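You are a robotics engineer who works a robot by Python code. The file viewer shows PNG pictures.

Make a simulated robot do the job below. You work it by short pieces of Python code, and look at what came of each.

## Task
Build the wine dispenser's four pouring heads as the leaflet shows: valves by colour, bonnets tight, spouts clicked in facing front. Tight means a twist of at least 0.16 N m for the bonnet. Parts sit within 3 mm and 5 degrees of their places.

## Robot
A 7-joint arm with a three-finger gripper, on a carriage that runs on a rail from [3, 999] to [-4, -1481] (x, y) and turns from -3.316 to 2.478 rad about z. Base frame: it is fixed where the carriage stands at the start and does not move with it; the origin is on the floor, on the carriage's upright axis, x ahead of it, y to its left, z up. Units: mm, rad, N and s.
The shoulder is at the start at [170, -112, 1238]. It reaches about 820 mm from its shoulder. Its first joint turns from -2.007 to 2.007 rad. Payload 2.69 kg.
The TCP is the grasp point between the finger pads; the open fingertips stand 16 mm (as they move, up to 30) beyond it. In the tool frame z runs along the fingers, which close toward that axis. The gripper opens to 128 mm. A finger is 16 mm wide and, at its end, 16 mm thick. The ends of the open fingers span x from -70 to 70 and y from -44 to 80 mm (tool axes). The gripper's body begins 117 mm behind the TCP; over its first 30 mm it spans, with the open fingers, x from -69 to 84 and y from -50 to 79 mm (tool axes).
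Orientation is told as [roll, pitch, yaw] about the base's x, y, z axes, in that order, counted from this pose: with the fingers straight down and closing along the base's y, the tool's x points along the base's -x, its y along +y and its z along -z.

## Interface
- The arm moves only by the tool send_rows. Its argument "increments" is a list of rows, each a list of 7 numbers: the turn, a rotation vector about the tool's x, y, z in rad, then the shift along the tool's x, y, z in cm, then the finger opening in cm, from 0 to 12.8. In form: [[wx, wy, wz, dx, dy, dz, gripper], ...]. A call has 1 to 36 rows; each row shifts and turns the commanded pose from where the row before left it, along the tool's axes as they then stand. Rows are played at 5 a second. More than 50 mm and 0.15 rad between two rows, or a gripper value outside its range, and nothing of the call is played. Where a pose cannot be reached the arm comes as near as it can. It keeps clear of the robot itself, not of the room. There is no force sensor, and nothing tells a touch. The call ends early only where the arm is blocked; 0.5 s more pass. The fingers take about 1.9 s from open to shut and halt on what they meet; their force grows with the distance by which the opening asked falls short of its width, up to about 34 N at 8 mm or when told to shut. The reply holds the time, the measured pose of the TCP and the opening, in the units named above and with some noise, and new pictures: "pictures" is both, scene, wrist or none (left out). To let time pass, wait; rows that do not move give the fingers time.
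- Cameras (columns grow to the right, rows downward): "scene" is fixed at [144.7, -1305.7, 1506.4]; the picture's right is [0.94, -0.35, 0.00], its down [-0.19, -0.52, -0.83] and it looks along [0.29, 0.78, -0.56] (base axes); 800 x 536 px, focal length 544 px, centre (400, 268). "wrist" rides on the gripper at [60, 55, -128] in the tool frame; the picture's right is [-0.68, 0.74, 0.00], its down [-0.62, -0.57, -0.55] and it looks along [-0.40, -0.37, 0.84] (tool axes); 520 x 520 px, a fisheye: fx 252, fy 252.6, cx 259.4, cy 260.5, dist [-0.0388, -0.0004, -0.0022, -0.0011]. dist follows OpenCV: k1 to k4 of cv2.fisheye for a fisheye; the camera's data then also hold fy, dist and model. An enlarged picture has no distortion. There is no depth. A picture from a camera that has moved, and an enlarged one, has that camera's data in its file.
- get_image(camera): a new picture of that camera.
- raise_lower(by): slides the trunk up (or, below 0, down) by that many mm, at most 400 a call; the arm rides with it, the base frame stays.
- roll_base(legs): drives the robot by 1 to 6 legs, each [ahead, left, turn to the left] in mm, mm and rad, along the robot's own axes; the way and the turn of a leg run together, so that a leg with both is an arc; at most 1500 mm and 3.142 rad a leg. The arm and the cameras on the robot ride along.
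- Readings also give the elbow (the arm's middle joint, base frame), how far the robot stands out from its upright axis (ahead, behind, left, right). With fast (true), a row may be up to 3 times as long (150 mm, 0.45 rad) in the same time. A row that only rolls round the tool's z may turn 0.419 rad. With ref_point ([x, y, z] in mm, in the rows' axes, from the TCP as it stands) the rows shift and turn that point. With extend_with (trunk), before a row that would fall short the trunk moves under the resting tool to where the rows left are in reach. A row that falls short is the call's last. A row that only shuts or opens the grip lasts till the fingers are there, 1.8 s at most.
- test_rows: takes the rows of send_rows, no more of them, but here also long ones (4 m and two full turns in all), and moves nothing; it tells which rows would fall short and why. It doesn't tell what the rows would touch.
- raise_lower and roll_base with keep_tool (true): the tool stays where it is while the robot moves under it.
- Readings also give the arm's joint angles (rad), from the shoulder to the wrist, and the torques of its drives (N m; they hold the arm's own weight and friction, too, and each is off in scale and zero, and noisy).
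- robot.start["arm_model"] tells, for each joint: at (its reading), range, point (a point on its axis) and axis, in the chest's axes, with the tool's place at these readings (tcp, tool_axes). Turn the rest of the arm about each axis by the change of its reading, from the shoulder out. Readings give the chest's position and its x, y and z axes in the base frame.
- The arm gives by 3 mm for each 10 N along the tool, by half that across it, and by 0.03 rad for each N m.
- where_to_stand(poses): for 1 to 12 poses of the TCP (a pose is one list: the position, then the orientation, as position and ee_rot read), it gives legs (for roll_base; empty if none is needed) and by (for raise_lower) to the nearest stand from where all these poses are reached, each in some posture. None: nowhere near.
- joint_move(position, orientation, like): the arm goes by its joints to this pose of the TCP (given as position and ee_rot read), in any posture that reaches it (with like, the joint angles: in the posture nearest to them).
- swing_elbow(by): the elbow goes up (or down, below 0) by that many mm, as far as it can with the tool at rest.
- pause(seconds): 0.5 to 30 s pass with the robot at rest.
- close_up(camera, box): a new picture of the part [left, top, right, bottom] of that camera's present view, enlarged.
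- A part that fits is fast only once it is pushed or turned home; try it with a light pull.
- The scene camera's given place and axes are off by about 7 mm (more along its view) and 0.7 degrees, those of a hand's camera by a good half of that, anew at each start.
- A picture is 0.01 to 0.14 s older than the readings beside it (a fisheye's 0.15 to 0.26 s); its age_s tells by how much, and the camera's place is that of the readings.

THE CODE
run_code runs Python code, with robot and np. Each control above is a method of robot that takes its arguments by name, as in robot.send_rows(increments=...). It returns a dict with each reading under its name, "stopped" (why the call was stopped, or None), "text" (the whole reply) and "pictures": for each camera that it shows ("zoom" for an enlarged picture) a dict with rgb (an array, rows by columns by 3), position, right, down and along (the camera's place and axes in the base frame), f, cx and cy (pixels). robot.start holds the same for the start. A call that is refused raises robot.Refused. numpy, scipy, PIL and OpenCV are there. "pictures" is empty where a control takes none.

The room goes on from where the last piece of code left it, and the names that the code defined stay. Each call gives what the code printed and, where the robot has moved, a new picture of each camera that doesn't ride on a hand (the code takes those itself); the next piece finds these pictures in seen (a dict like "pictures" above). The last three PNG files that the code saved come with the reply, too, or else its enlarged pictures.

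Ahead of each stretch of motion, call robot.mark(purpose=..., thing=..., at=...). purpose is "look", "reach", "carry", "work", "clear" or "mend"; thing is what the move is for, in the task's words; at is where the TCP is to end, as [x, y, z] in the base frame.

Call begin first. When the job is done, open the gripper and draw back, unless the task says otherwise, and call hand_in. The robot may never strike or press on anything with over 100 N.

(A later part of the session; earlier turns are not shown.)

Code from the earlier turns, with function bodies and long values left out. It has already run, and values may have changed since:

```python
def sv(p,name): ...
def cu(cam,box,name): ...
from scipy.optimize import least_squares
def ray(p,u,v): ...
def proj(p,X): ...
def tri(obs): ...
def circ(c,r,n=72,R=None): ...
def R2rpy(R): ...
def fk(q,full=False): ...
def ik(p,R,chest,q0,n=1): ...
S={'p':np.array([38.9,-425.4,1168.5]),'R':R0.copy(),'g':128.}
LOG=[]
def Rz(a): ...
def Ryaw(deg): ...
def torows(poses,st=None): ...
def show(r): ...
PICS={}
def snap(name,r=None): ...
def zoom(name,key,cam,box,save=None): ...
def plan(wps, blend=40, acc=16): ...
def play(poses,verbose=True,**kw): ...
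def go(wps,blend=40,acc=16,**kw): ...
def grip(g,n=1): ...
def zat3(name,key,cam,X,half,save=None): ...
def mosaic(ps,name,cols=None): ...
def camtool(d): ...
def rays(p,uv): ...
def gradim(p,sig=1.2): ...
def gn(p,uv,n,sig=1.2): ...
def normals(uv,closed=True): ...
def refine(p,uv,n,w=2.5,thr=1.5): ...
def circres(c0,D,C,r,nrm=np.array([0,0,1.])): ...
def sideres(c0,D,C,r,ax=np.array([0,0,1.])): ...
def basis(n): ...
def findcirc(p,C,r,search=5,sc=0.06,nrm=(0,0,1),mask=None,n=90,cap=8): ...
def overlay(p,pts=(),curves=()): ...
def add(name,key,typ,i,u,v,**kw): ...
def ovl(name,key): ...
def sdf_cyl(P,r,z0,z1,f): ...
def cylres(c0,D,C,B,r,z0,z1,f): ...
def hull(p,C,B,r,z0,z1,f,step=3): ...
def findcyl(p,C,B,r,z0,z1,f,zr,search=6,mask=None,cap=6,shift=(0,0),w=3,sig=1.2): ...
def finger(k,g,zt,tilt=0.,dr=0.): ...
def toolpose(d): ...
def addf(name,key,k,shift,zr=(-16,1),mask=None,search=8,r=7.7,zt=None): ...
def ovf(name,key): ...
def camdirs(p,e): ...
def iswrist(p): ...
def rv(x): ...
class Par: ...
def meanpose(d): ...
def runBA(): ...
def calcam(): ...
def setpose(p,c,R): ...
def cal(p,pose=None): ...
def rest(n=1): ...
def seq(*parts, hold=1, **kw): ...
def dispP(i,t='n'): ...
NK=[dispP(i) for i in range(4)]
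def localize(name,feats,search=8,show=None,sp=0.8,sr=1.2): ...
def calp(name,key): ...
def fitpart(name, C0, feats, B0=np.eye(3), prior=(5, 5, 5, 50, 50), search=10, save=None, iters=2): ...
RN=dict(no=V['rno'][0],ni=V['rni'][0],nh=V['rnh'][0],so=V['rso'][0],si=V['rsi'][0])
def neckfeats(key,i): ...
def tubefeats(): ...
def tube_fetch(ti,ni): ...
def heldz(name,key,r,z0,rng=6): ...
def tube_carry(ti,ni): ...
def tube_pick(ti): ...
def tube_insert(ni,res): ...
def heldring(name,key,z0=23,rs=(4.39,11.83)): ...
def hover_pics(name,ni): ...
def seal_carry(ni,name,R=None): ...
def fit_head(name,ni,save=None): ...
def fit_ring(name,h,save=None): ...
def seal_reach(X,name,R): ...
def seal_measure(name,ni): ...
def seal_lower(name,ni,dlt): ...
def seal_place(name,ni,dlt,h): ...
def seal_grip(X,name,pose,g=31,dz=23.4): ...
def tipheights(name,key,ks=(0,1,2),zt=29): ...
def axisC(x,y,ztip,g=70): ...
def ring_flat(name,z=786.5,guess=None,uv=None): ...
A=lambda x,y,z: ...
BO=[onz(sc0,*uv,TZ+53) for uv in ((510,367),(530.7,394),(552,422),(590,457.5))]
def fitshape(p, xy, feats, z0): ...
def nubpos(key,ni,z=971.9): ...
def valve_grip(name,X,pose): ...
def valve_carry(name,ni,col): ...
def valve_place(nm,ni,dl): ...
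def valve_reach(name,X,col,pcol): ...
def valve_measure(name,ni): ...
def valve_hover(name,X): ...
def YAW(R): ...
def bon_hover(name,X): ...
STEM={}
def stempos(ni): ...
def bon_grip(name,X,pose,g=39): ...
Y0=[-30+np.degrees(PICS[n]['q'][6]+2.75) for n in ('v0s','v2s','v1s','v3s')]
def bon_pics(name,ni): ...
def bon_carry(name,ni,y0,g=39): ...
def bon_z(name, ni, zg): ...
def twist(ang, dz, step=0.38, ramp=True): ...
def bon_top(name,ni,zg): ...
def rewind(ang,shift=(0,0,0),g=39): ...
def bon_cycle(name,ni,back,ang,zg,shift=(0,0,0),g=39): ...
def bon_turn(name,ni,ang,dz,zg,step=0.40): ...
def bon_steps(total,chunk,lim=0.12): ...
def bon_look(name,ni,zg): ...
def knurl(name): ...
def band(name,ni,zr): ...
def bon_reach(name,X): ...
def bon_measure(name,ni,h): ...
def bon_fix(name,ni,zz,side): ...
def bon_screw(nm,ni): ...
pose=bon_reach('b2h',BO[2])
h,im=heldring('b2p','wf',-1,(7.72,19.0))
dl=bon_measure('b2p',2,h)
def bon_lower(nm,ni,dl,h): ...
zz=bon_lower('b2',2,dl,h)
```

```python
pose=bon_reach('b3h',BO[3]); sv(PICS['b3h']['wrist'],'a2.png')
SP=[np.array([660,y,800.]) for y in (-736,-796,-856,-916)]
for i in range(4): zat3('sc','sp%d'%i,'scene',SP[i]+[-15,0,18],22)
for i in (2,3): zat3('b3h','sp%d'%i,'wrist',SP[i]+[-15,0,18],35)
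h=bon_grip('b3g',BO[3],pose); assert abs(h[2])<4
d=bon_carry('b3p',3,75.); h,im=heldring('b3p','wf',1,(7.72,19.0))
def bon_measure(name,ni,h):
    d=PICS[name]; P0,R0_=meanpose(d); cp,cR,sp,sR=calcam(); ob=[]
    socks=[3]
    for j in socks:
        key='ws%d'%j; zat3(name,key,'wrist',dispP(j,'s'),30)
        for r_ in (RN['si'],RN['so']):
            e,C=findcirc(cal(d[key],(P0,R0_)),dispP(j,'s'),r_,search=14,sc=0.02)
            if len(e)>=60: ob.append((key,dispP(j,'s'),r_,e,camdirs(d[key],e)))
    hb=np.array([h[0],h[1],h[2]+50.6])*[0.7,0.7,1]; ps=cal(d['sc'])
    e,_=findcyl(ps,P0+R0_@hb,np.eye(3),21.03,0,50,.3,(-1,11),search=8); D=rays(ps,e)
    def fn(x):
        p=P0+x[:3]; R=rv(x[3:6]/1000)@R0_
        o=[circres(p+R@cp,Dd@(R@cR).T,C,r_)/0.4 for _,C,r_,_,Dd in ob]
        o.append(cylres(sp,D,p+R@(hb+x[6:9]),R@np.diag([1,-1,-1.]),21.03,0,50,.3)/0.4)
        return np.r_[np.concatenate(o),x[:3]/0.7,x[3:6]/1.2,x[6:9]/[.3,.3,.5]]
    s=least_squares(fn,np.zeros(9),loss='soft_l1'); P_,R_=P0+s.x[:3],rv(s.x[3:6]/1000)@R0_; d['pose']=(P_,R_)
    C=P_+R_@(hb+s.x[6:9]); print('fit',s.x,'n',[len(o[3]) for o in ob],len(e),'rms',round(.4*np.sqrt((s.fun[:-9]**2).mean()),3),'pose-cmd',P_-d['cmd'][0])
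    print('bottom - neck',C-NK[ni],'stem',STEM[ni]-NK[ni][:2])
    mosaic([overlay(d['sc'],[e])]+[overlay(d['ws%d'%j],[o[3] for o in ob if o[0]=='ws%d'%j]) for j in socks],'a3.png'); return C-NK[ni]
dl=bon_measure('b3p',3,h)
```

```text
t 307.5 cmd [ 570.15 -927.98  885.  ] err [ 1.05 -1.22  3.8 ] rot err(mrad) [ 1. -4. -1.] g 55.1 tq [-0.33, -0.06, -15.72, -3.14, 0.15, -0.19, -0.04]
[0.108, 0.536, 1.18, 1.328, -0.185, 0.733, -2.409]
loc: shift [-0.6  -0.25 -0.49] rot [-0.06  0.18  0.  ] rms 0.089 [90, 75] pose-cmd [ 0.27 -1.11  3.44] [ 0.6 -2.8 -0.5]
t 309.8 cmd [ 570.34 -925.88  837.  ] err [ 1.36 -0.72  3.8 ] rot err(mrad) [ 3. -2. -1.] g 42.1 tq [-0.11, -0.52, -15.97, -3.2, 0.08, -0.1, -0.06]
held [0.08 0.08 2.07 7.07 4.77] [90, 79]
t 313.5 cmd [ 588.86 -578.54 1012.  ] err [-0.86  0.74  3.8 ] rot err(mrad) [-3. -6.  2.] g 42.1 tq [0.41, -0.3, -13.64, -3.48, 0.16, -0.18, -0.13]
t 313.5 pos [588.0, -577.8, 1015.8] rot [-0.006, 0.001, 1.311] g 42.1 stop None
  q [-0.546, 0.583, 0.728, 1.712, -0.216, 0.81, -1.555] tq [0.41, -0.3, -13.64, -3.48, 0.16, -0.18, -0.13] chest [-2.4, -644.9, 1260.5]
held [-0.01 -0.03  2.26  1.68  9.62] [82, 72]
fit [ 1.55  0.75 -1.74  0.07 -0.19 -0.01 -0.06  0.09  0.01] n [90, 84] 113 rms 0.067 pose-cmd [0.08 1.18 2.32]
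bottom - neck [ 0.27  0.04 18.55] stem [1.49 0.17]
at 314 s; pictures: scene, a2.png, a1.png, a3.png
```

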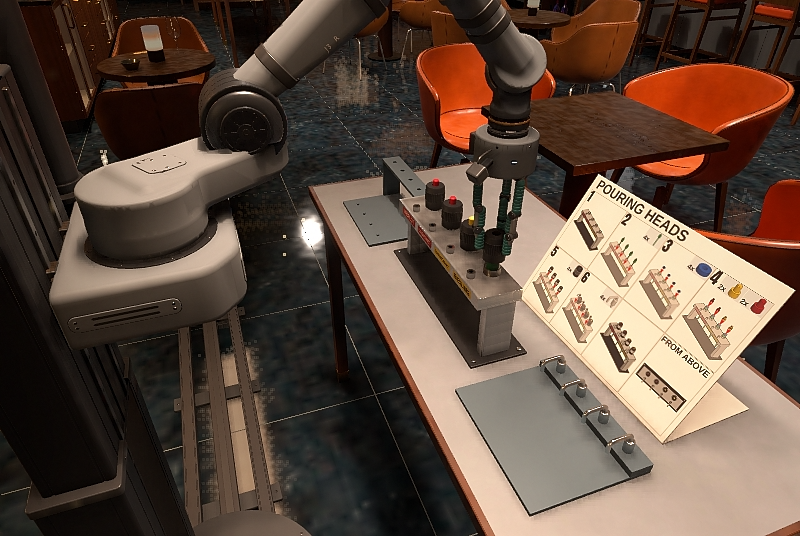

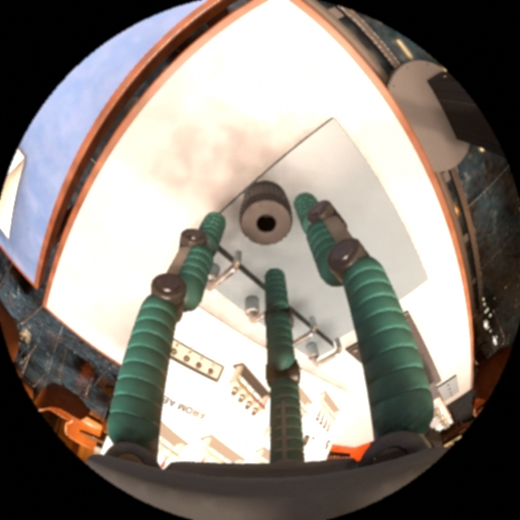

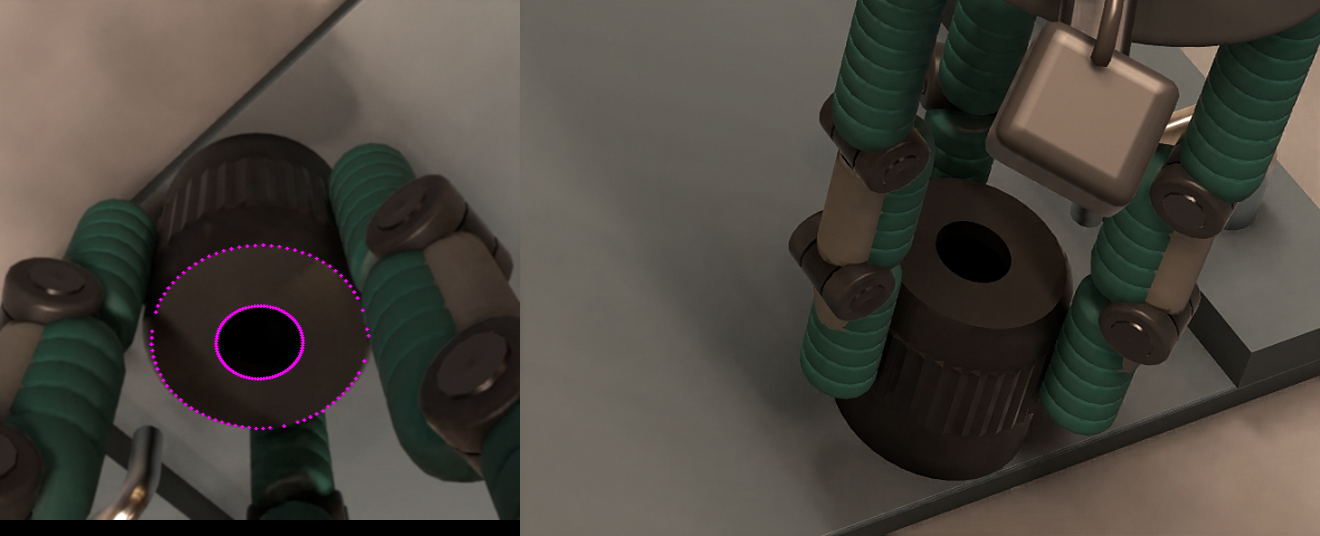

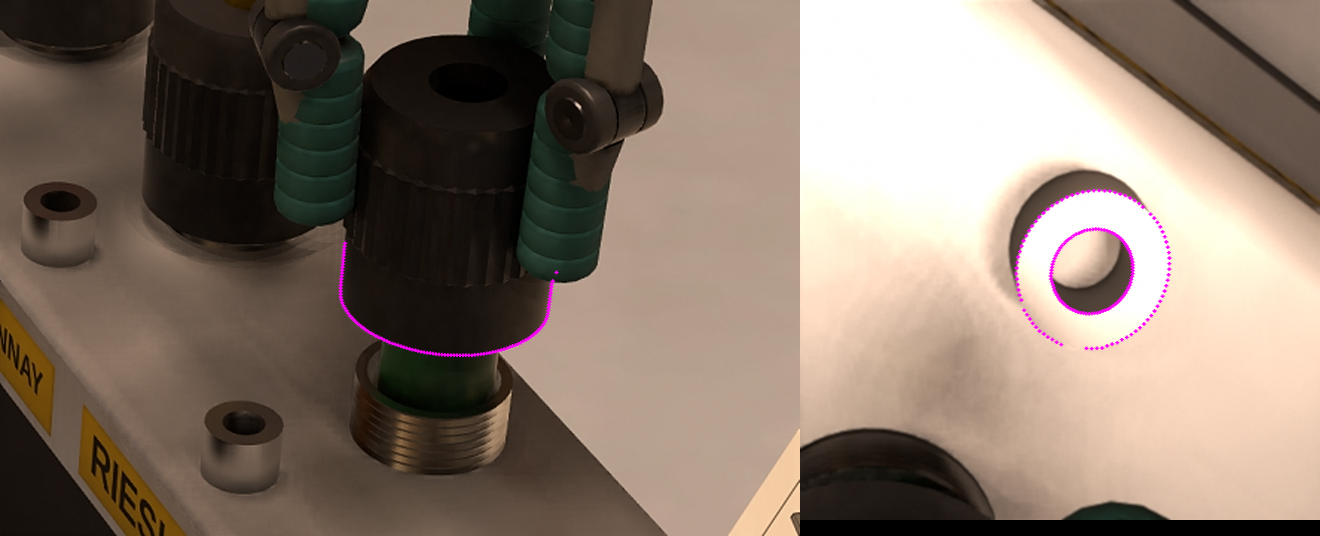

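```python
zz=bon_lower('b3',3,dl,h); assert abs(zz-939.9)<0.5
def bon_screw(nm,ni,first=5.5):
    robot.mark(purpose='work',thing='bonnet',at=(S['p']-[0,0,6]).tolist())
    z0=939.85-first/np.pi
    zz=bon_turn(nm+'t1',ni,first,-first/np.pi-.25,z0); assert abs(zz-z0)<.7
    zz=bon_cycle(nm+'t2',ni,5.5,5.5,zz-1.75); assert abs(zz-z0+1.75)<.7
    zz=bon_cycle(nm+'t3',ni,5.5,5.5,zz-1.75); assert abs(zz-z0+3.5)<.7
    left=(zz-933.8)*np.pi; print('left',left)
    seq(*rewind(5.5,g=36.5),hold=0)
    a=max(left-0.1,0.4); r=seq(('p',twist(a,-a/np.pi)),hold=0); 
    n=0
    while r['joint torques'][6]<0.27 and n<6:
        r=seq(('p',twist(0.3,-0.05,0.15,ramp=False)),hold=0); n+=1
    print('final twist',r['joint torques'][6]+0.084)
    return bon_look(nm+'t4',ni,933.8),r['joint torques'][6]+0.084
res=bon_screw('b3',3,4.3)
```

```text
t 314.8 cmd [ 589.48 -578.18  996.25] err [ 0.02 -0.22  3.35] rot err(mrad) [-3. -6.  1.] g 42.1 tq [-0.08, -0.51, -13.65, -3.28, 0.11, -0.16, -0.09]
fit [ 0.26 -0.24 -1.3  -0.06 -0.13  0.04 -0.05 -0.11 -0.1 ] n [90, 85] 100 rms 0.102 pose-cmd [-0.29  0.22  1.75]
bottom - neck [ 0.74 -0.57  2.33] stem [1.49 0.17]
t 315.7 cmd [ 588.74 -577.61  989.92] err [-0.64  0.41  4.38] rot err(mrad) [-3. -6.  2.] g 42.1 tq [-0.23, -0.77, -12.77, -3.63, 0.05, -0.02, -0.03]
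  rim z 939.76 side 0.01 61 111
t 318.5 cmd [ 588.74 -577.61  988.3 ] err [0.16 0.11 4.2 ] rot err(mrad) [-1. -3.  4.] g 42.1 tq [-0.91, -1.52, -15.44, -4.48, 0.56, -0.23, -0.05]
  q [-0.988, 1.131, 0.927, 1.377, -0.26, 0.972, 2.587] tq7 -0.05
  rim z 938.44 side 0.02 62 105
t 322.8 cmd [ 588.74 -577.61  988.3 ] err [0.06 0.11 3.9 ] rot err(mrad) [-1. -5. -2.] g 42.1 tq [0.55, -0.3, -12.89, -3.54, 0.09, -0.14, -0.13]
  j7 -2.667 g 42.1
t 326.2 cmd [ 588.74 -577.61  986.55] err [-0.74  0.31  3.55] rot err(mrad) [-3. -2. -5.] g 41.7 tq [-1.39, -1.44, -15.79, -4.27, 0.79, -0.27, -0.1]
  q [-0.986, 1.127, 0.93, 1.379, -0.262, 0.967, 2.601] tq7 -0.1
  rim z 936.68 side 0.01 54 110
t 331.0 cmd [ 588.74 -577.61  986.55] err [-0.74  0.41  3.55] rot err(mrad) [-5. -6.  6.] g 41.9 tq [-0.64, -0.83, -13.76, -3.57, 0.28, -0.28, -0.02]
  j7 -2.676 g 41.9
t 334.4 cmd [ 588.74 -577.61  984.8 ] err [-0.44  0.31  4.4 ] rot err(mrad) [ 3. -4.  0.] g 41.5 tq [0.16, -0.15, -15.47, -4.56, 0.02, -0.37, -0.03]
  q [-1.007, 1.157, 0.951, 1.356, -0.255, 0.97, 2.581] tq7 -0.03
  rim z 934.90 side 0.01 49 106
left 3.449691337705594
t 339.3 cmd [ 588.74 -577.61  984.8 ] err [-0.54  0.41  4.6 ] rot err(mrad) [-2. -5.  5.] g 41.9 tq [-0.02, -0.56, -13.28, -3.31, 0.15, -0.16, -0.08]
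t 341.7 cmd [ 588.74 -577.61  983.73] err [0.46 2.01 4.27] rot err(mrad) [-1.  0.  6.] g 41.9 tq [-1.1, -0.64, -14.92, -3.98, 0.56, -0.3, 0.17]
t 342.4 cmd [ 588.74 -577.61  983.68] err [0.56 1.91 4.32] rot err(mrad) [-4.  0. 13.] g 41.4 tq [-0.85, -1.12, -14.96, -4.16, 0.93, -0.04, 0.33]
final twist 0.41400000000000003
  rim z 933.78 side -0.00 44 109
at 342 s; pictures: scene, a3.png, a1.png
```

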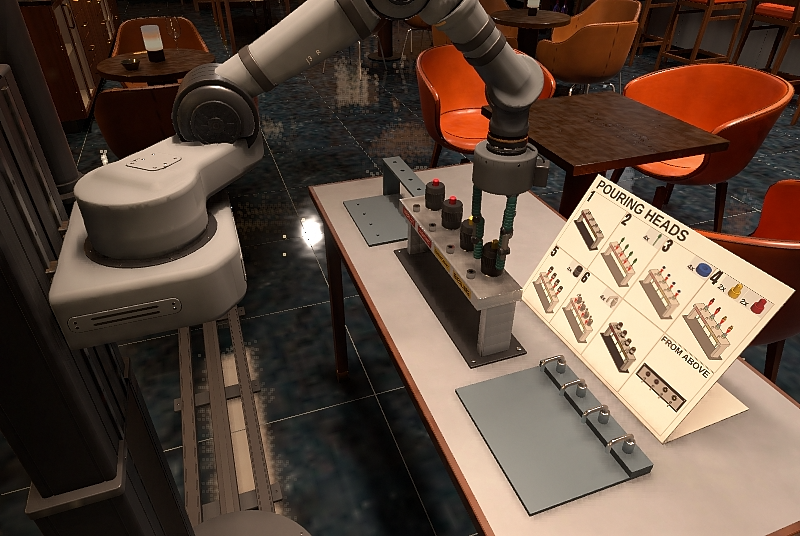

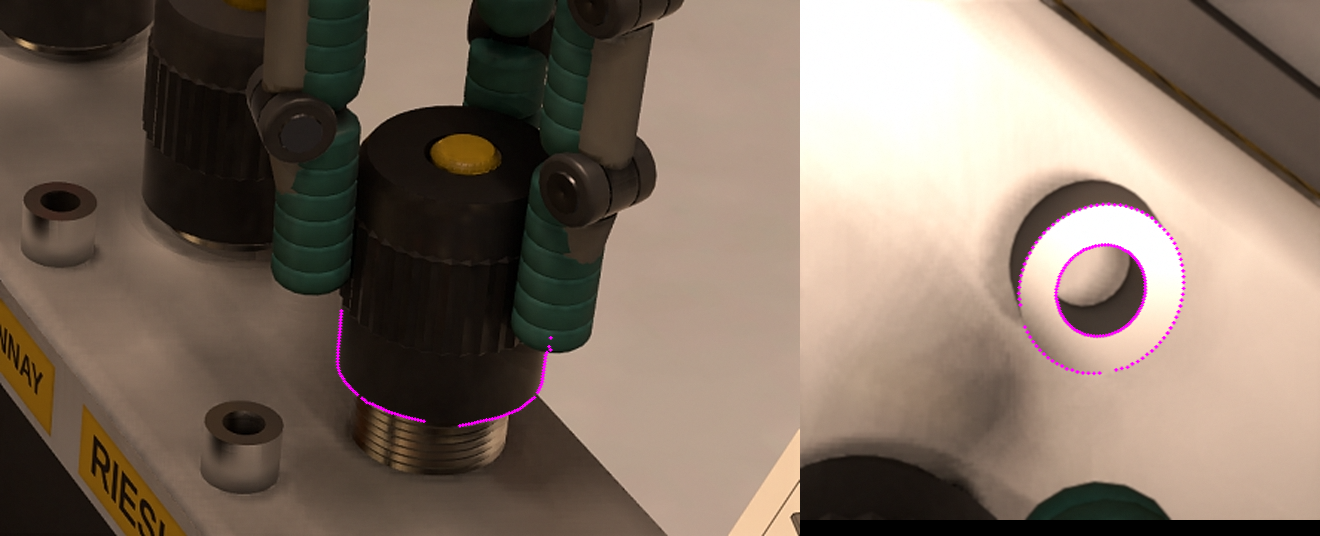

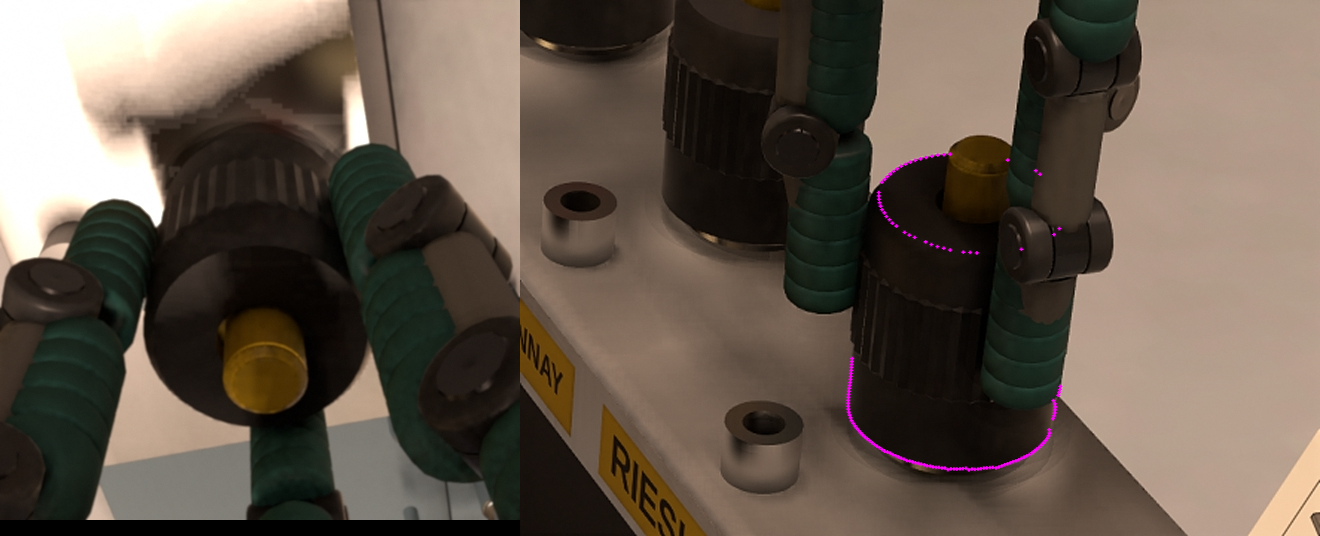

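```python
for i in range(4): zat3('sc','sp%d'%i,'scene',SP[i]+[-15,0,18],22)
mosaic([PICS['sc']['sp%d'%i] for i in range(4)],'a1.png',2)
mosaic([PICS['b3h']['sp2'],PICS['b3h']['sp3'],PICS['pa']['sp1'],PICS['b0h']['sp0'],PICS['b0h']['sp1'],PICS['b0h']['sp2']],'a2.png',3)
cu('scene',[600,285,625,310],'a3.png')
```

```text
at 342 s; pictures: a1.png, a2.png, a3.png
```

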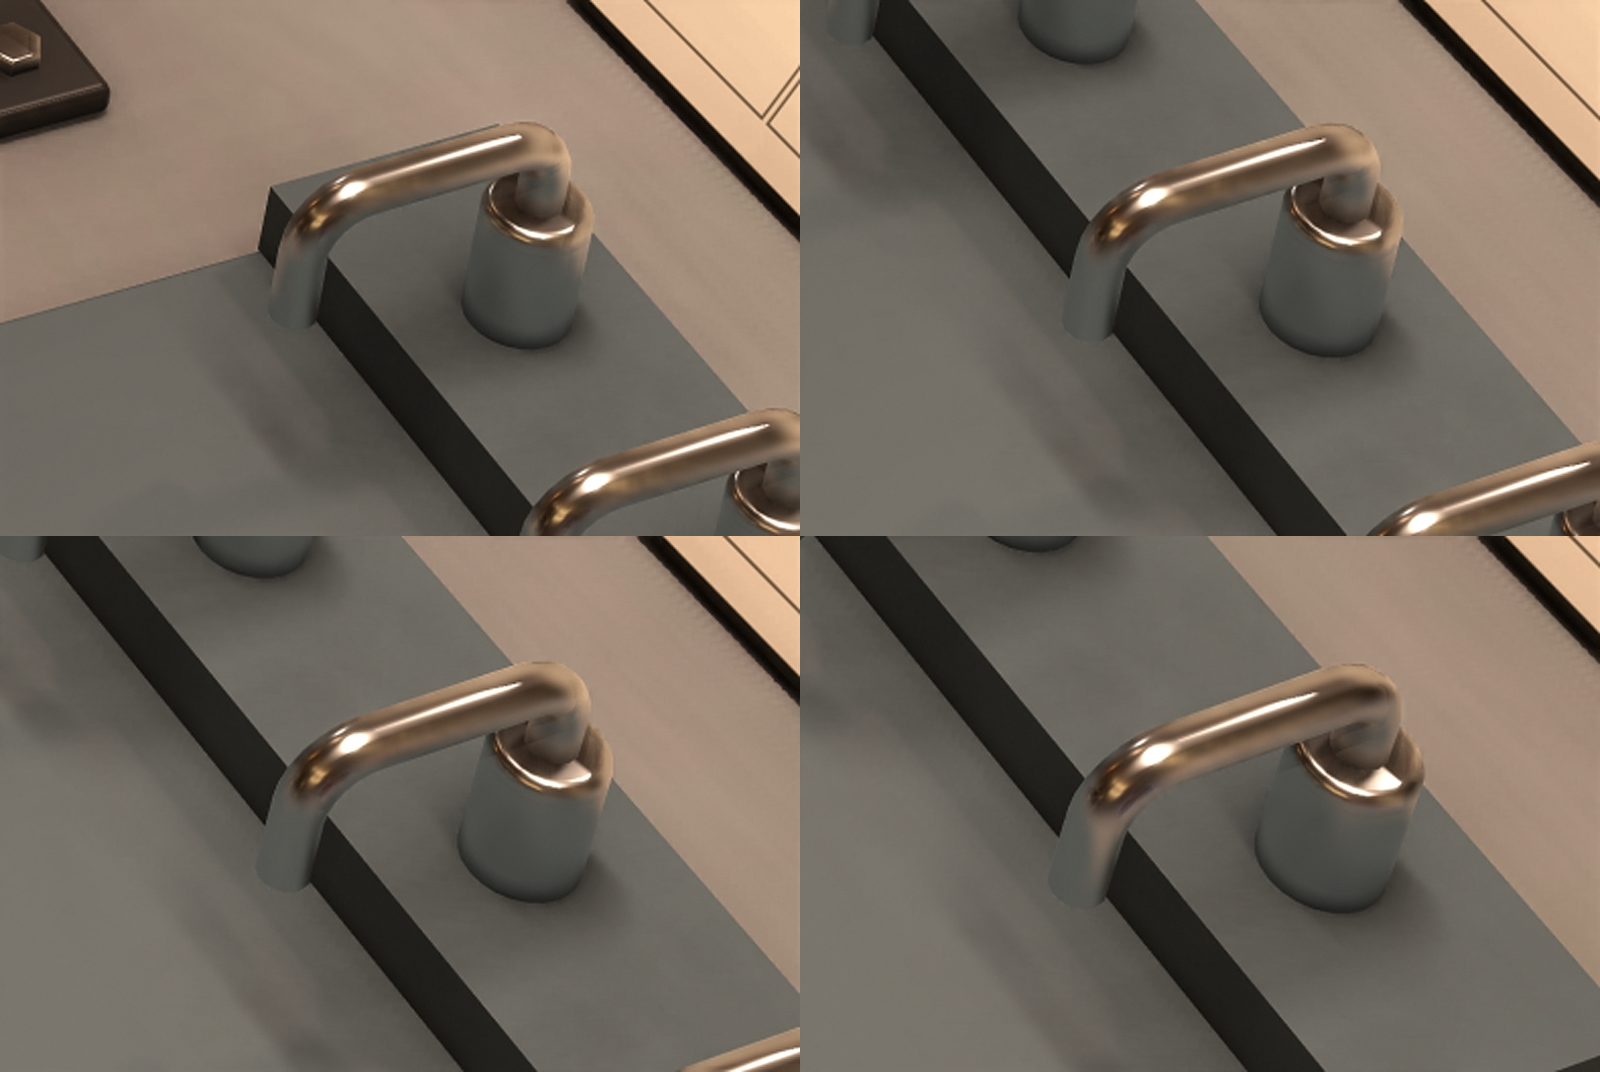

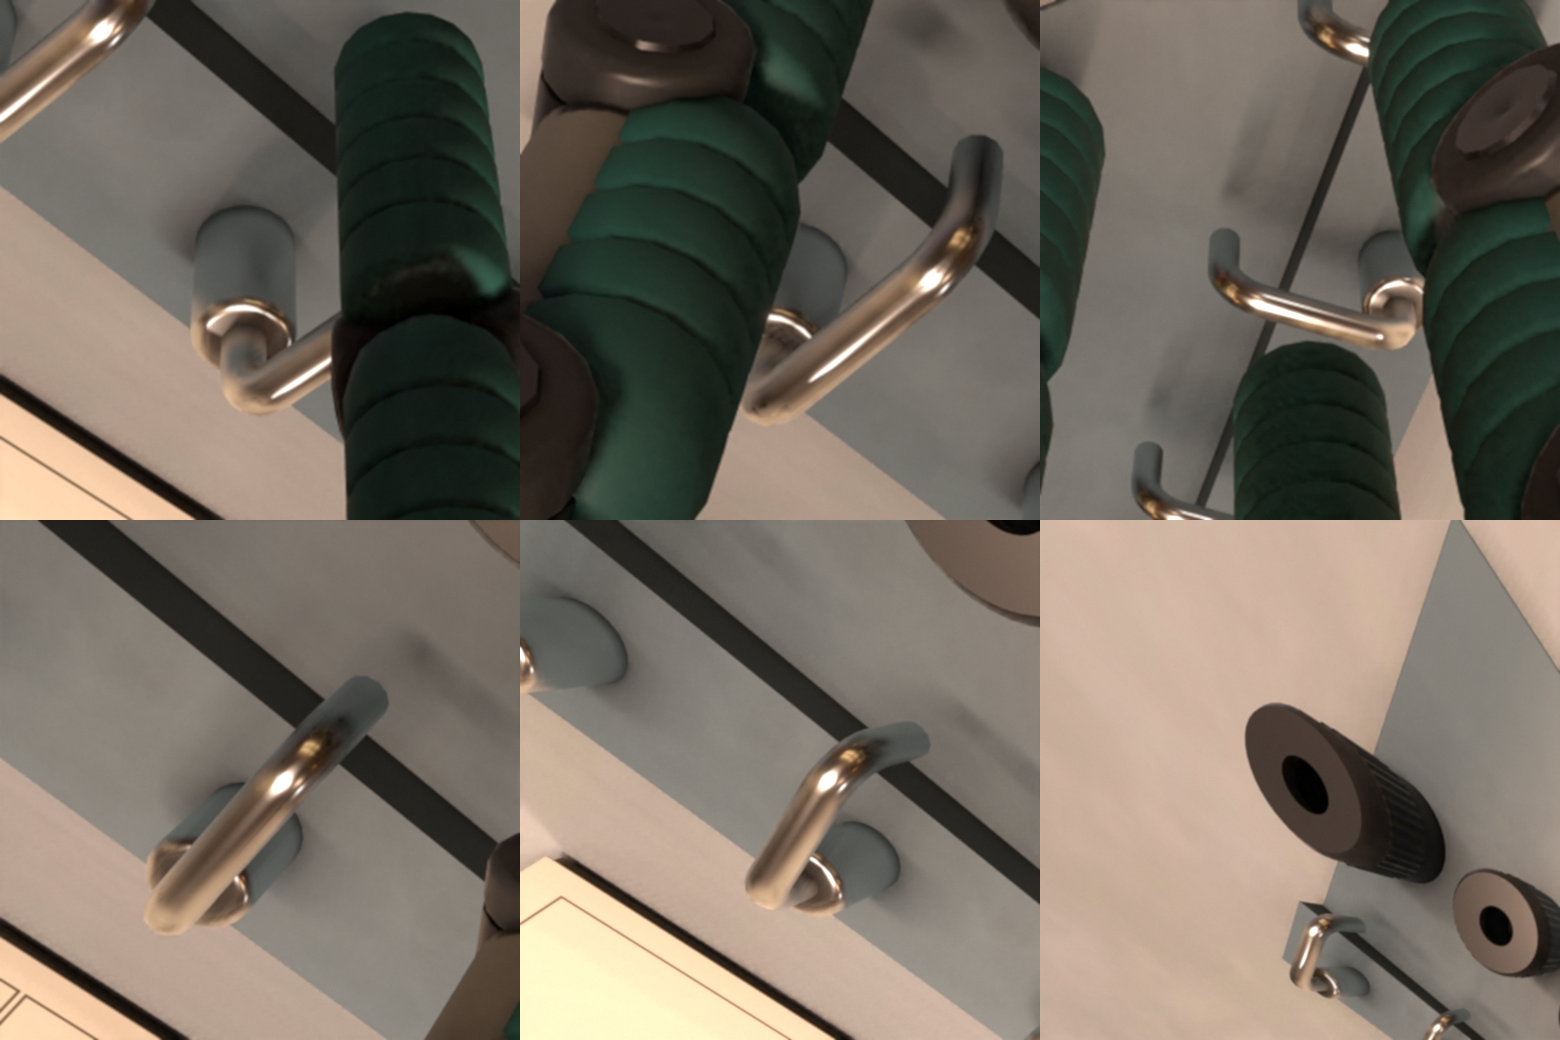

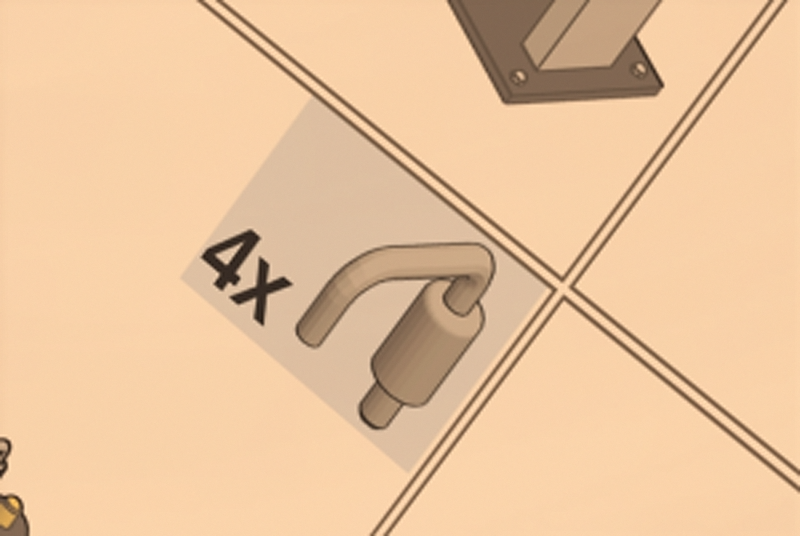

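```python
def ony(p,u,v,y):
    d=ray(p,u,v); return p['position']+d*(y-p['position'][1])/d[1]
p0=cal(PICS['sc']['sp0']); p1=cal(PICS['sc']['sp1'])
print('nozzle end',tri([(p0,293,312),(calp('b0h','sp0'),362,178)]),tri([(p1,288,323),(calp('b0h','sp1'),391,223),(calp('pa','sp1'),185,241)]))
print('body bottom',tri([(p1,522,310),(calp('b0h','sp1'),343,345)]))
print('bend',tri([(p1,553,150),(calp('b0h','sp1'),247,366),(calp('pa','sp1'),354,331)]))
def spath(H,L,r1,r2,zn,z0=18,n=10):
    a=np.linspace(0,np.pi/2,n)
    P=[[0,z0]]+[[-r1+r1*np.cos(t),H-r1+r1*np.sin(t)] for t in a]+[[-L+r2-r2*np.sin(t),H-r2+r2*np.cos(t)] for t in a]+[[-L,zn]]
    P=np.array(P); return np.stack([P[:,0],0*P[:,0],P[:,1]],1)
def dense(P,step=0.7):
    s=np.r_[0,np.cumsum(np.linalg.norm(np.diff(P,axis=0),axis=1))]; t=np.linspace(0,s[-1],int(s[-1]/step)+1)
    return np.stack([np.interp(t,s,P[:,k]) for k in range(3)],1)
def tubeout(p,P,r):
    T=np.gradient(P,axis=0); D=P-p['position']; N=np.cross(T,D); N/=np.linalg.norm(N,axis=1)[:,None]
    return proj(p,P+r*N),proj(p,P-r*N)
SM=dict(H=34,L=40,r1=5,r2=12,zn=12,r=4,hb=22,rb=9)
def spcurves(p,C,B,m=SM):
    P=dense(spath(m['H'],m['L'],m['r1'],m['r2'],m['zn'],m['hb']))@B.T+C
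    return list(tubeout(p,P,m['r']))+[hull(p,C,B,m['rb'],0,m['hb'],1.2)[0],proj(p,circ([-m['L'],0,m['zn']],m['r'])@B.T+C)]
```

```text
nozzle end (array([ 572.72, -790.71,  884.85]), array([3.4, 3.4])) (array([ 608.78, -814.62,  829.29]), array([ 8.95, 31.84, 26.59]))
body bottom (array([ 616.92, -834.53,  858.43]), array([0.58, 0.58]))
bend (array([ 644.84, -815.16,  847.09]), array([ 9.41, 32.55, 26.97]))
at 342 s; pictures: none, as the robot has not moved
```

```python
p2=cal(PICS['sc']['sp2'])
print('nozzle end',tri([(p1,288,323),(calp('b0h','sp0'),362,178),(calp('pa','sp1'),185,241)]),tri([(p2,283,338),(calp('b0h','sp1'),391,223)]))
print('body bottom',tri([(p2,519,318),(calp('b0h','sp1'),343,345),(calp('b3h','sp2'),245,245)]))
print('bend',tri([(p1,553,150),(calp('b0h','sp0'),168,393),(calp('pa','sp1'),354,331)]))
X,_=tri([(p2,519,318),(calp('b0h','sp1'),343,345),(calp('b3h','sp2'),245,245)])
SP=[X+[0,60*(2-i),0] for i in range(4)]
views=[(1,p1),(2,p2),(1,calp('b0h','sp0')),(2,calp('b0h','sp1')),(1,calp('pa','sp1')),(2,calp('b3h','sp2')),(3,calp('b3h','sp3'))]
mosaic([overlay(p,[],spcurves(p,SP[i],np.eye(3))) for i,p in views[:2]],'a1.png')
mosaic([overlay(p,[],spcurves(p,SP[i],np.eye(3))) for i,p in views[2:]],'a2.png',3)
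```

```text
nozzle end (array([ 617.4 , -793.67,  814.33]), array([0.44, 0.76, 0.42])) (array([ 618.79, -853.25,  812.7 ]), array([0.96, 0.96]))
body bottom (array([ 659.57, -852.69,  799.7 ]), array([1.13, 1.99, 0.87]))
bend (array([ 655.35, -793.56,  833.98]), array([0.6 , 0.61, 0.7 ]))
at 342 s; pictures: a1.png, a2.png
```

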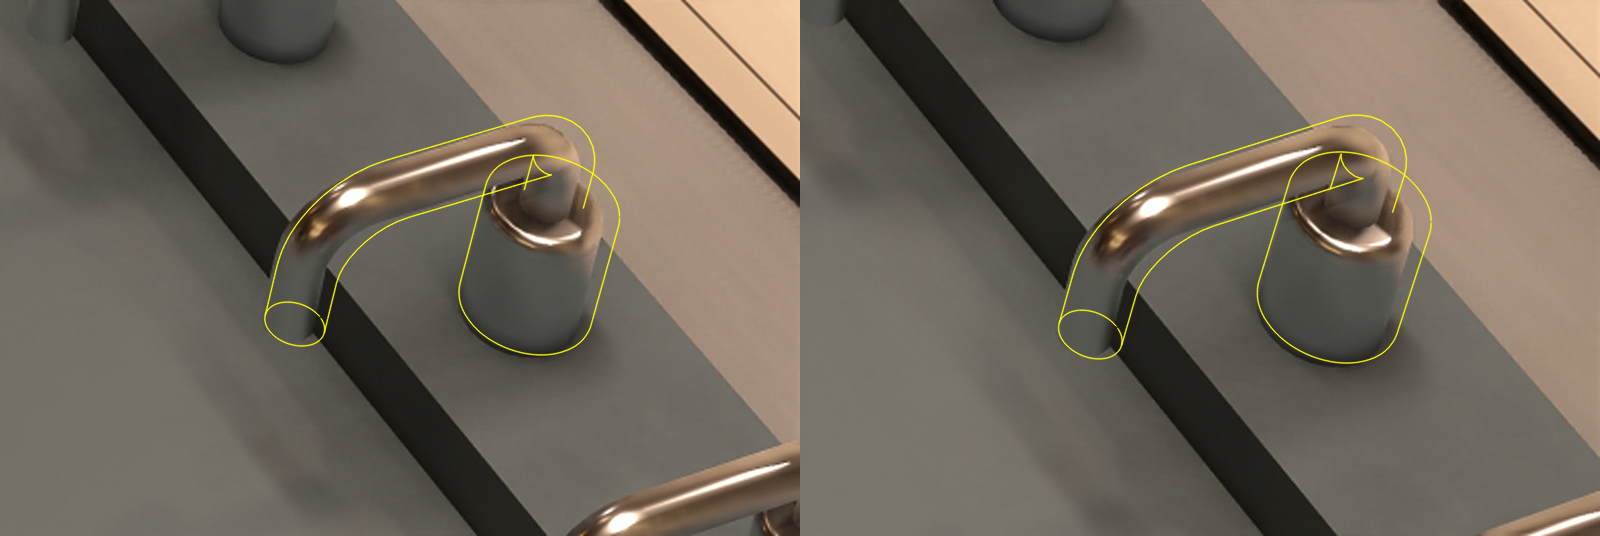

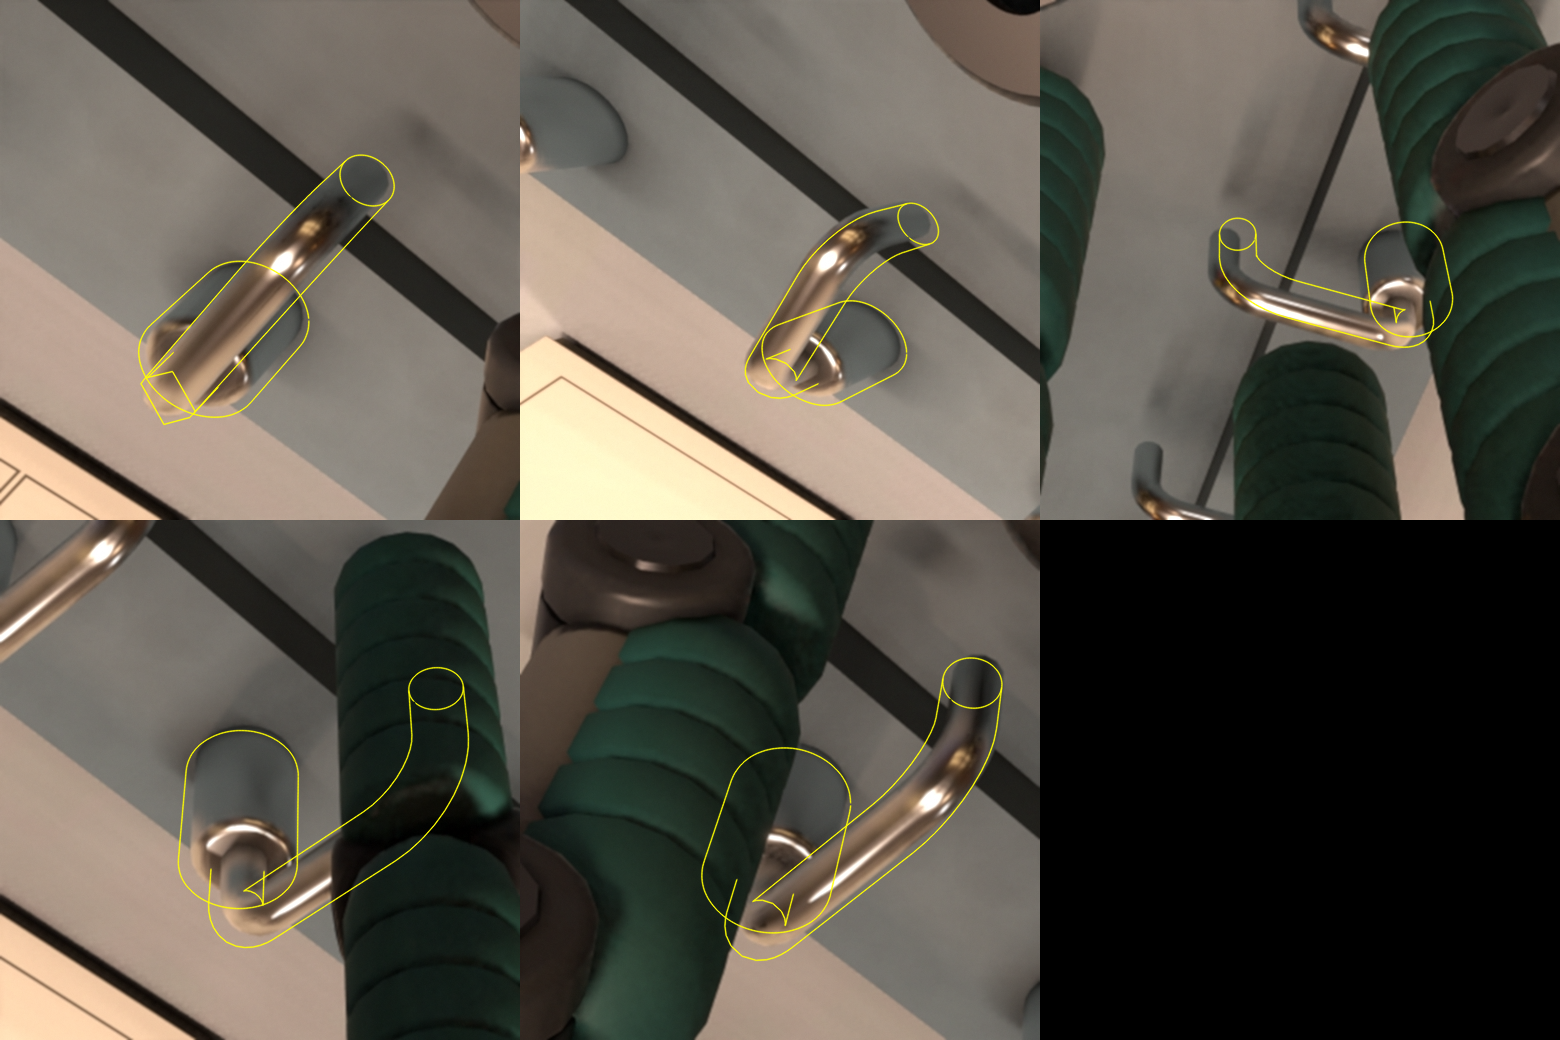

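```python
def resamp(P,n):
    s=np.r_[0,np.cumsum(np.linalg.norm(np.diff(P,axis=0),axis=1))]; t=np.linspace(0,s[-1],n)
    return np.stack([np.interp(t,s,P[:,k]) for k in range(3)],1)
def spcont(p,C,B,m,stub=False):
    # list of 3D contour curves with a fixed count of points
    c=p['position']; out=[]
    def sides(P,r):
        T=np.gradient(P,axis=0); N=np.cross(T,P-c); N/=np.linalg.norm(N,axis=1)[:,None]; return [P+r*N,P-r*N]
    full=spath(m['H'],m['L'],m['r1'],m['r2'],m['zn'],m['hb'],14)
    out+=sides(resamp(full[14:],46)@B.T+C,m['r'])
    out+=sides(resamp(np.array([[0,0,m['hb']+1],[0,0,m['H']-m['r1']]]),6)@B.T+C,m['r'])
    out+=sides(resamp(np.array([[0,0,2.],[0,0,m['hb']-2.]]),14)@B.T+C,m['rb'])
    cl=B.T@(c-C); a0=np.arctan2(cl[1],cl[0]); a=a0+np.linspace(-1.35,1.35,20)
    out.append(np.stack([(m['rb']-.25)*np.cos(a),(m['rb']-.25)*np.sin(a),0*a+.25],1)@B.T+C)
    a0=np.arctan2(cl[1],cl[0]+m['L']); a=a0+np.linspace(-1.3,1.3,10)
    out.append(np.stack([m['r']*np.cos(a)-m['L'],m['r']*np.sin(a),0*a+m['zn']],1)@B.T+C)
    if stub: out+=sides(resamp(np.array([[0,0,-m['ls']+1.8],[0,0,-1.]]),12)@B.T+C,m['rs'])
    return out
def track(views,model,x0,prior,ws=(8,5,3,2,2),occl=None):
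    # model(x,k)-> list of 3D curves for view k
    x=np.array(x0,float); x0=x.copy()
    for w_ in ws:
        ob=[]
        for k,p in enumerate(views):
            cs=model(x,k); uv=[proj(p,c) for c in cs]; nn=np.vstack([normals(u,False) for u in uv]); uv=np.vstack(uv); P3=np.vstack(cs)
            e,ok=refine(p,uv,nn,w_,thr=0.7)
            if occl is not None: ok&=~occl(p,P3,k,x)
            ob.append((e,nn,ok,np.linalg.norm(P3-p['position'],axis=1)/p['f']))
        def fn(x):
            o=[(((proj(p,np.vstack(model(x,k)))-e)*nn).sum(1)*sc)[ok]/0.2 for k,(p,(e,nn,ok,sc)) in enumerate(zip(views,ob))]
            return np.r_[np.concatenate(o),(x-x0)/prior]
        s=least_squares(fn,x,loss='cauchy',f_scale=max(w_/3,0.8),x_scale=prior); x=s.x
    return x,[o[0][o[2]] for o in ob],0.2*np.median(np.abs(s.fun[:-len(x)]))
keys=['H','L','r1','r2','zn','r','hb','rb']
vs=[(i,cal(PICS['sc']['sp%d'%i])) for i in range(4)]+[(1,calp('b0h','sp0')),(2,calp('b0h','sp1')),(2,calp('b3h','sp2')),(3,calp('b3h','sp3'))]
def model(x,k):
    m=dict(zip(keys,x[:8])); i=vs[k][0]; C=np.r_[x[9+3*i:11+3*i],x[8]]
    if k>=4: C=C+x[21+3*((k-4)//2):24+3*((k-4)//2)]
    return spcont(vs[k][1],C,Rz(x[11+3*i]/1000),m)
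x0=np.r_[34,40,5,11,13,3.5,20,8,799.5,np.concatenate([[658.3,-733.3-60*i,0] for i in range(4)]),np.zeros(6)]
pr=np.r_[2,2,1,3,2,.5,.5,.5,2,[2,2,20]*4,[.4]*6]
x,es,med=track([v[1] for v in vs],model,x0,pr); print(dict(zip(keys,x[:8].round(2))),x[8],x[9:21].reshape(4,3),x[21:],med)
SM=dict(zip(keys,x[:8])); SP=[np.r_[x[9+3*i:11+3*i],x[8]] for i in range(4)]
mosaic([overlay(vs[k][1],[es[k]],[proj(vs[k][1],c) for c in model(x,k)]) for k in (0,3)],'a1.png')
mosaic([overlay(vs[k][1],[es[k]],[proj(vs[k][1],c) for c in model(x,k)]) for k in range(4,8)],'a2.png',2)
```

```text
{'H': np.float64(35.22), 'L': np.float64(40.38), 'r1': np.float64(8.82), 'r2': np.float64(9.06), 'zn': np.float64(13.78), 'r': np.float64(3.47), 'hb': np.float64(20.0), 'rb': np.float64(7.99)} 799.1039084999471 [[ 658.32 -732.93   -1.07]
 [ 658.14 -793.04   -1.11]
 [ 658.03 -853.24   -2.8 ]
 [ 657.96 -913.27   -2.02]] [ 0.45 -0.03  1.19  0.1  -0.01  0.03] 0.06837285373160945
at 342 s; pictures: a1.png, a2.png
```

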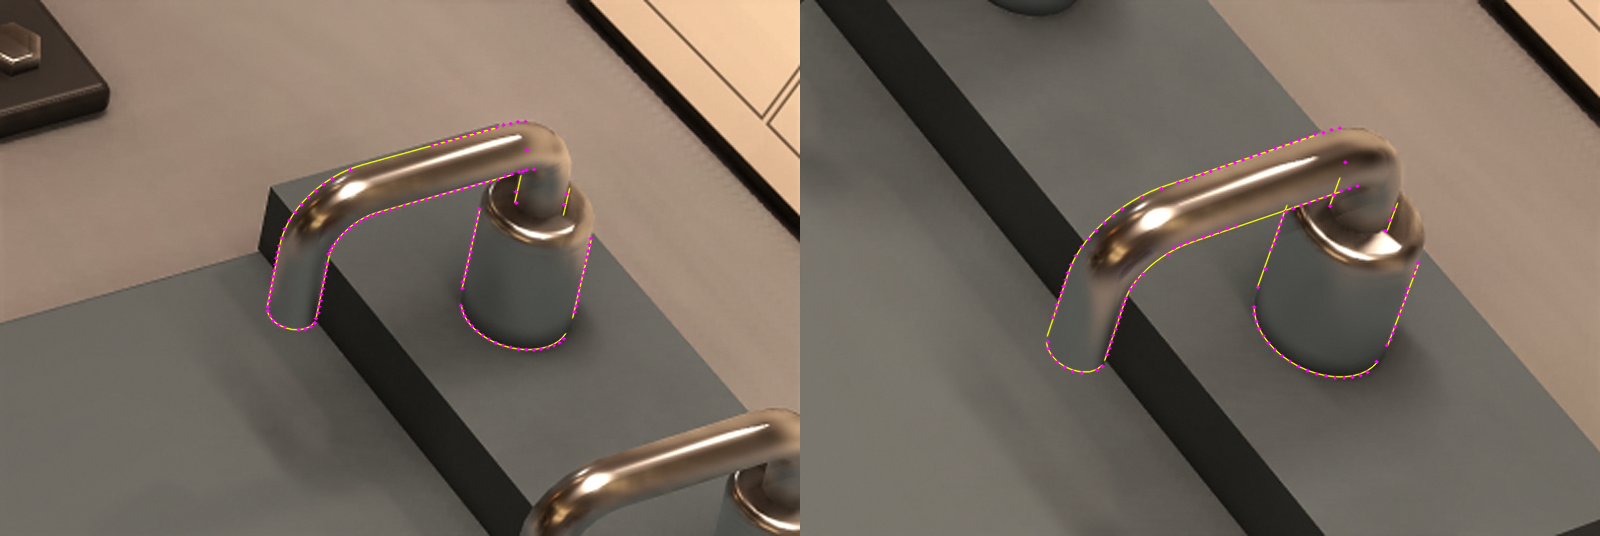

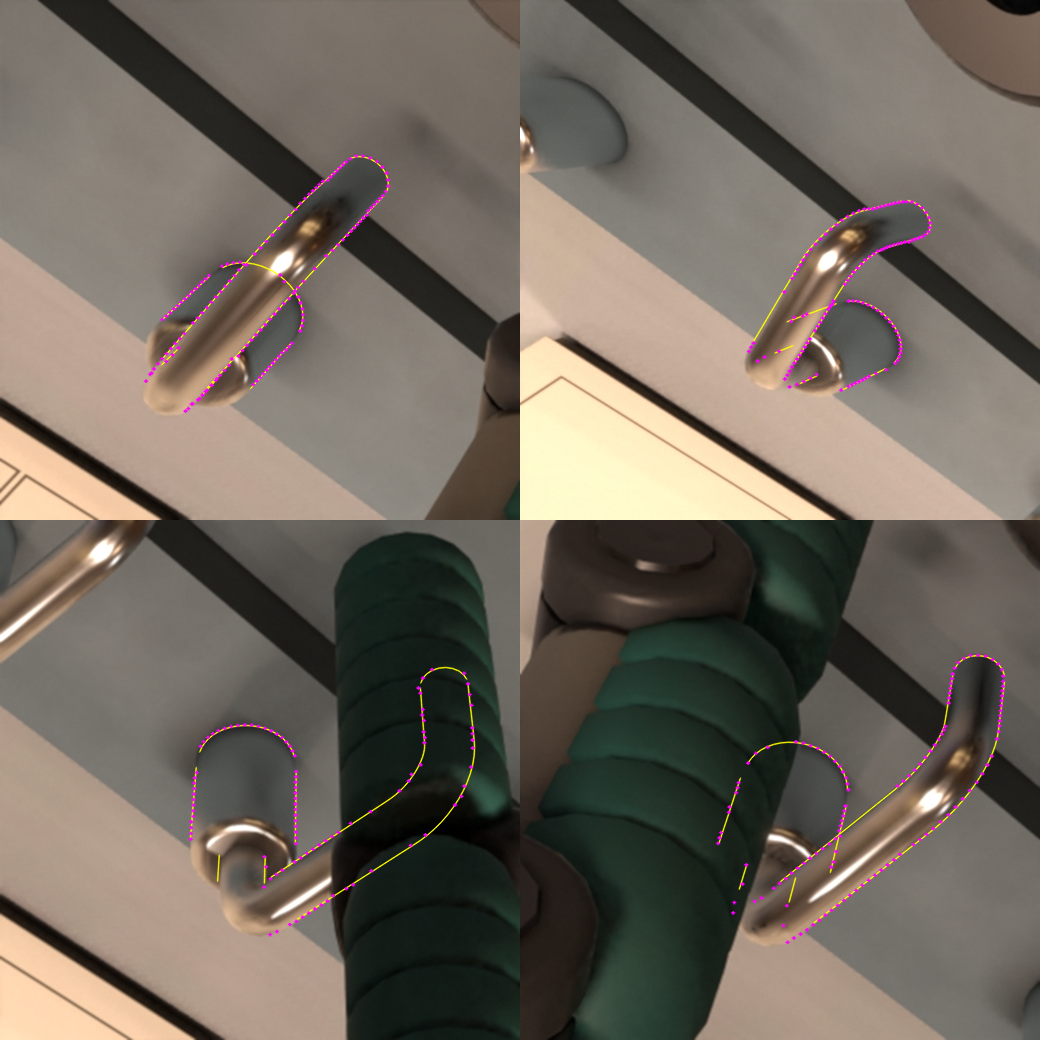

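```python
p=S['p'].copy()
robot.mark(purpose='clear',thing='bonnet',at=[p[0],p[1],1045])
seq(('g',54),('m',[([p[0],p[1],1042],None,50)]),hold=0)
X=SP[0]; robot.mark(purpose='reach',thing='spout',at=[X[0]-2,X[1],849])
ch0=np.mean([l['r']['chest position'] for l in LOG[-25:]],0)
r=robot.roll_base(legs=[[0,-56,0]]); show(r)
S['p']=S['p']+np.r_[(np.array(r['chest position'])-ch0)[:2],3.0]; print(S['p'],YAW(S['R']))
RS=Ryaw(30); y=YAW(S['R'])
wp=[([X[0]-15,X[1]+15,1020],Ryaw(y+(30-y)*.55),30),([X[0]-2,X[1],930],Ryaw(y+(30-y)*.92),22),([X[0]-2,X[1],880],RS,22)]
r=seq(('m',wp,[50,20]),hold=2); show(r)
name='p0h'; d=snap(name); zat3(name,'w','wrist',X+[-15,0,18],50); zat3(name,'sc','scene',X+[-15,0,30],32); sv(d['wrist'],'a2.png')
mosaic([overlay(d[k],[],[proj(calp(name,k),c) for c in spcont(calp(name,k),X,np.eye(3),SM)]) for k in('w','sc')],'a1.png')
```

```text
t 344.0 cmd [ 588.74 -577.61 1042.  ] err [-1.14  2.21  5.  ] rot err(mrad) [-3. -6.  3.] g 50.1 tq [0.55, -1.07, -13.55, -4.55, 0.05, -0.05, -0.12]
t 345.3 pos [588.1, -632.9, 1046.8] rot [0.004, -0.003, -1.138] g 50.1 stop None
  q [-0.805, 0.911, 0.744, 1.522, -0.276, 1.019, 0.763] tq [-0.43, -1.06, -13.86, -4.2, 0.23, -0.11, -0.13] chest [-1.5, -698.9, 1261.0]
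[ 589.02 -632.33 1045.  ] -65.35697476028741
t 349.0 cmd [ 656.32 -732.93  880.  ] err [-0.42  1.33  3.  ] rot err(mrad) [-6. -4.  2.] g 22.3 tq [0.54, -0.72, -15.53, -3.79, 0.11, -0.06, -0.11]
t 349.0 pos [655.9, -731.6, 883.0] rot [-0.007, -0.001, 0.526] g 22.3 stop None
  q [-0.311, 0.49, 1.225, 1.248, -0.208, 0.771, -0.899] tq [0.54, -0.72, -15.53, -3.79, 0.11, -0.06, -0.11] chest [-1.1, -698.6, 1261.0]
at 349 s; pictures: scene, a2.png, a1.png
```

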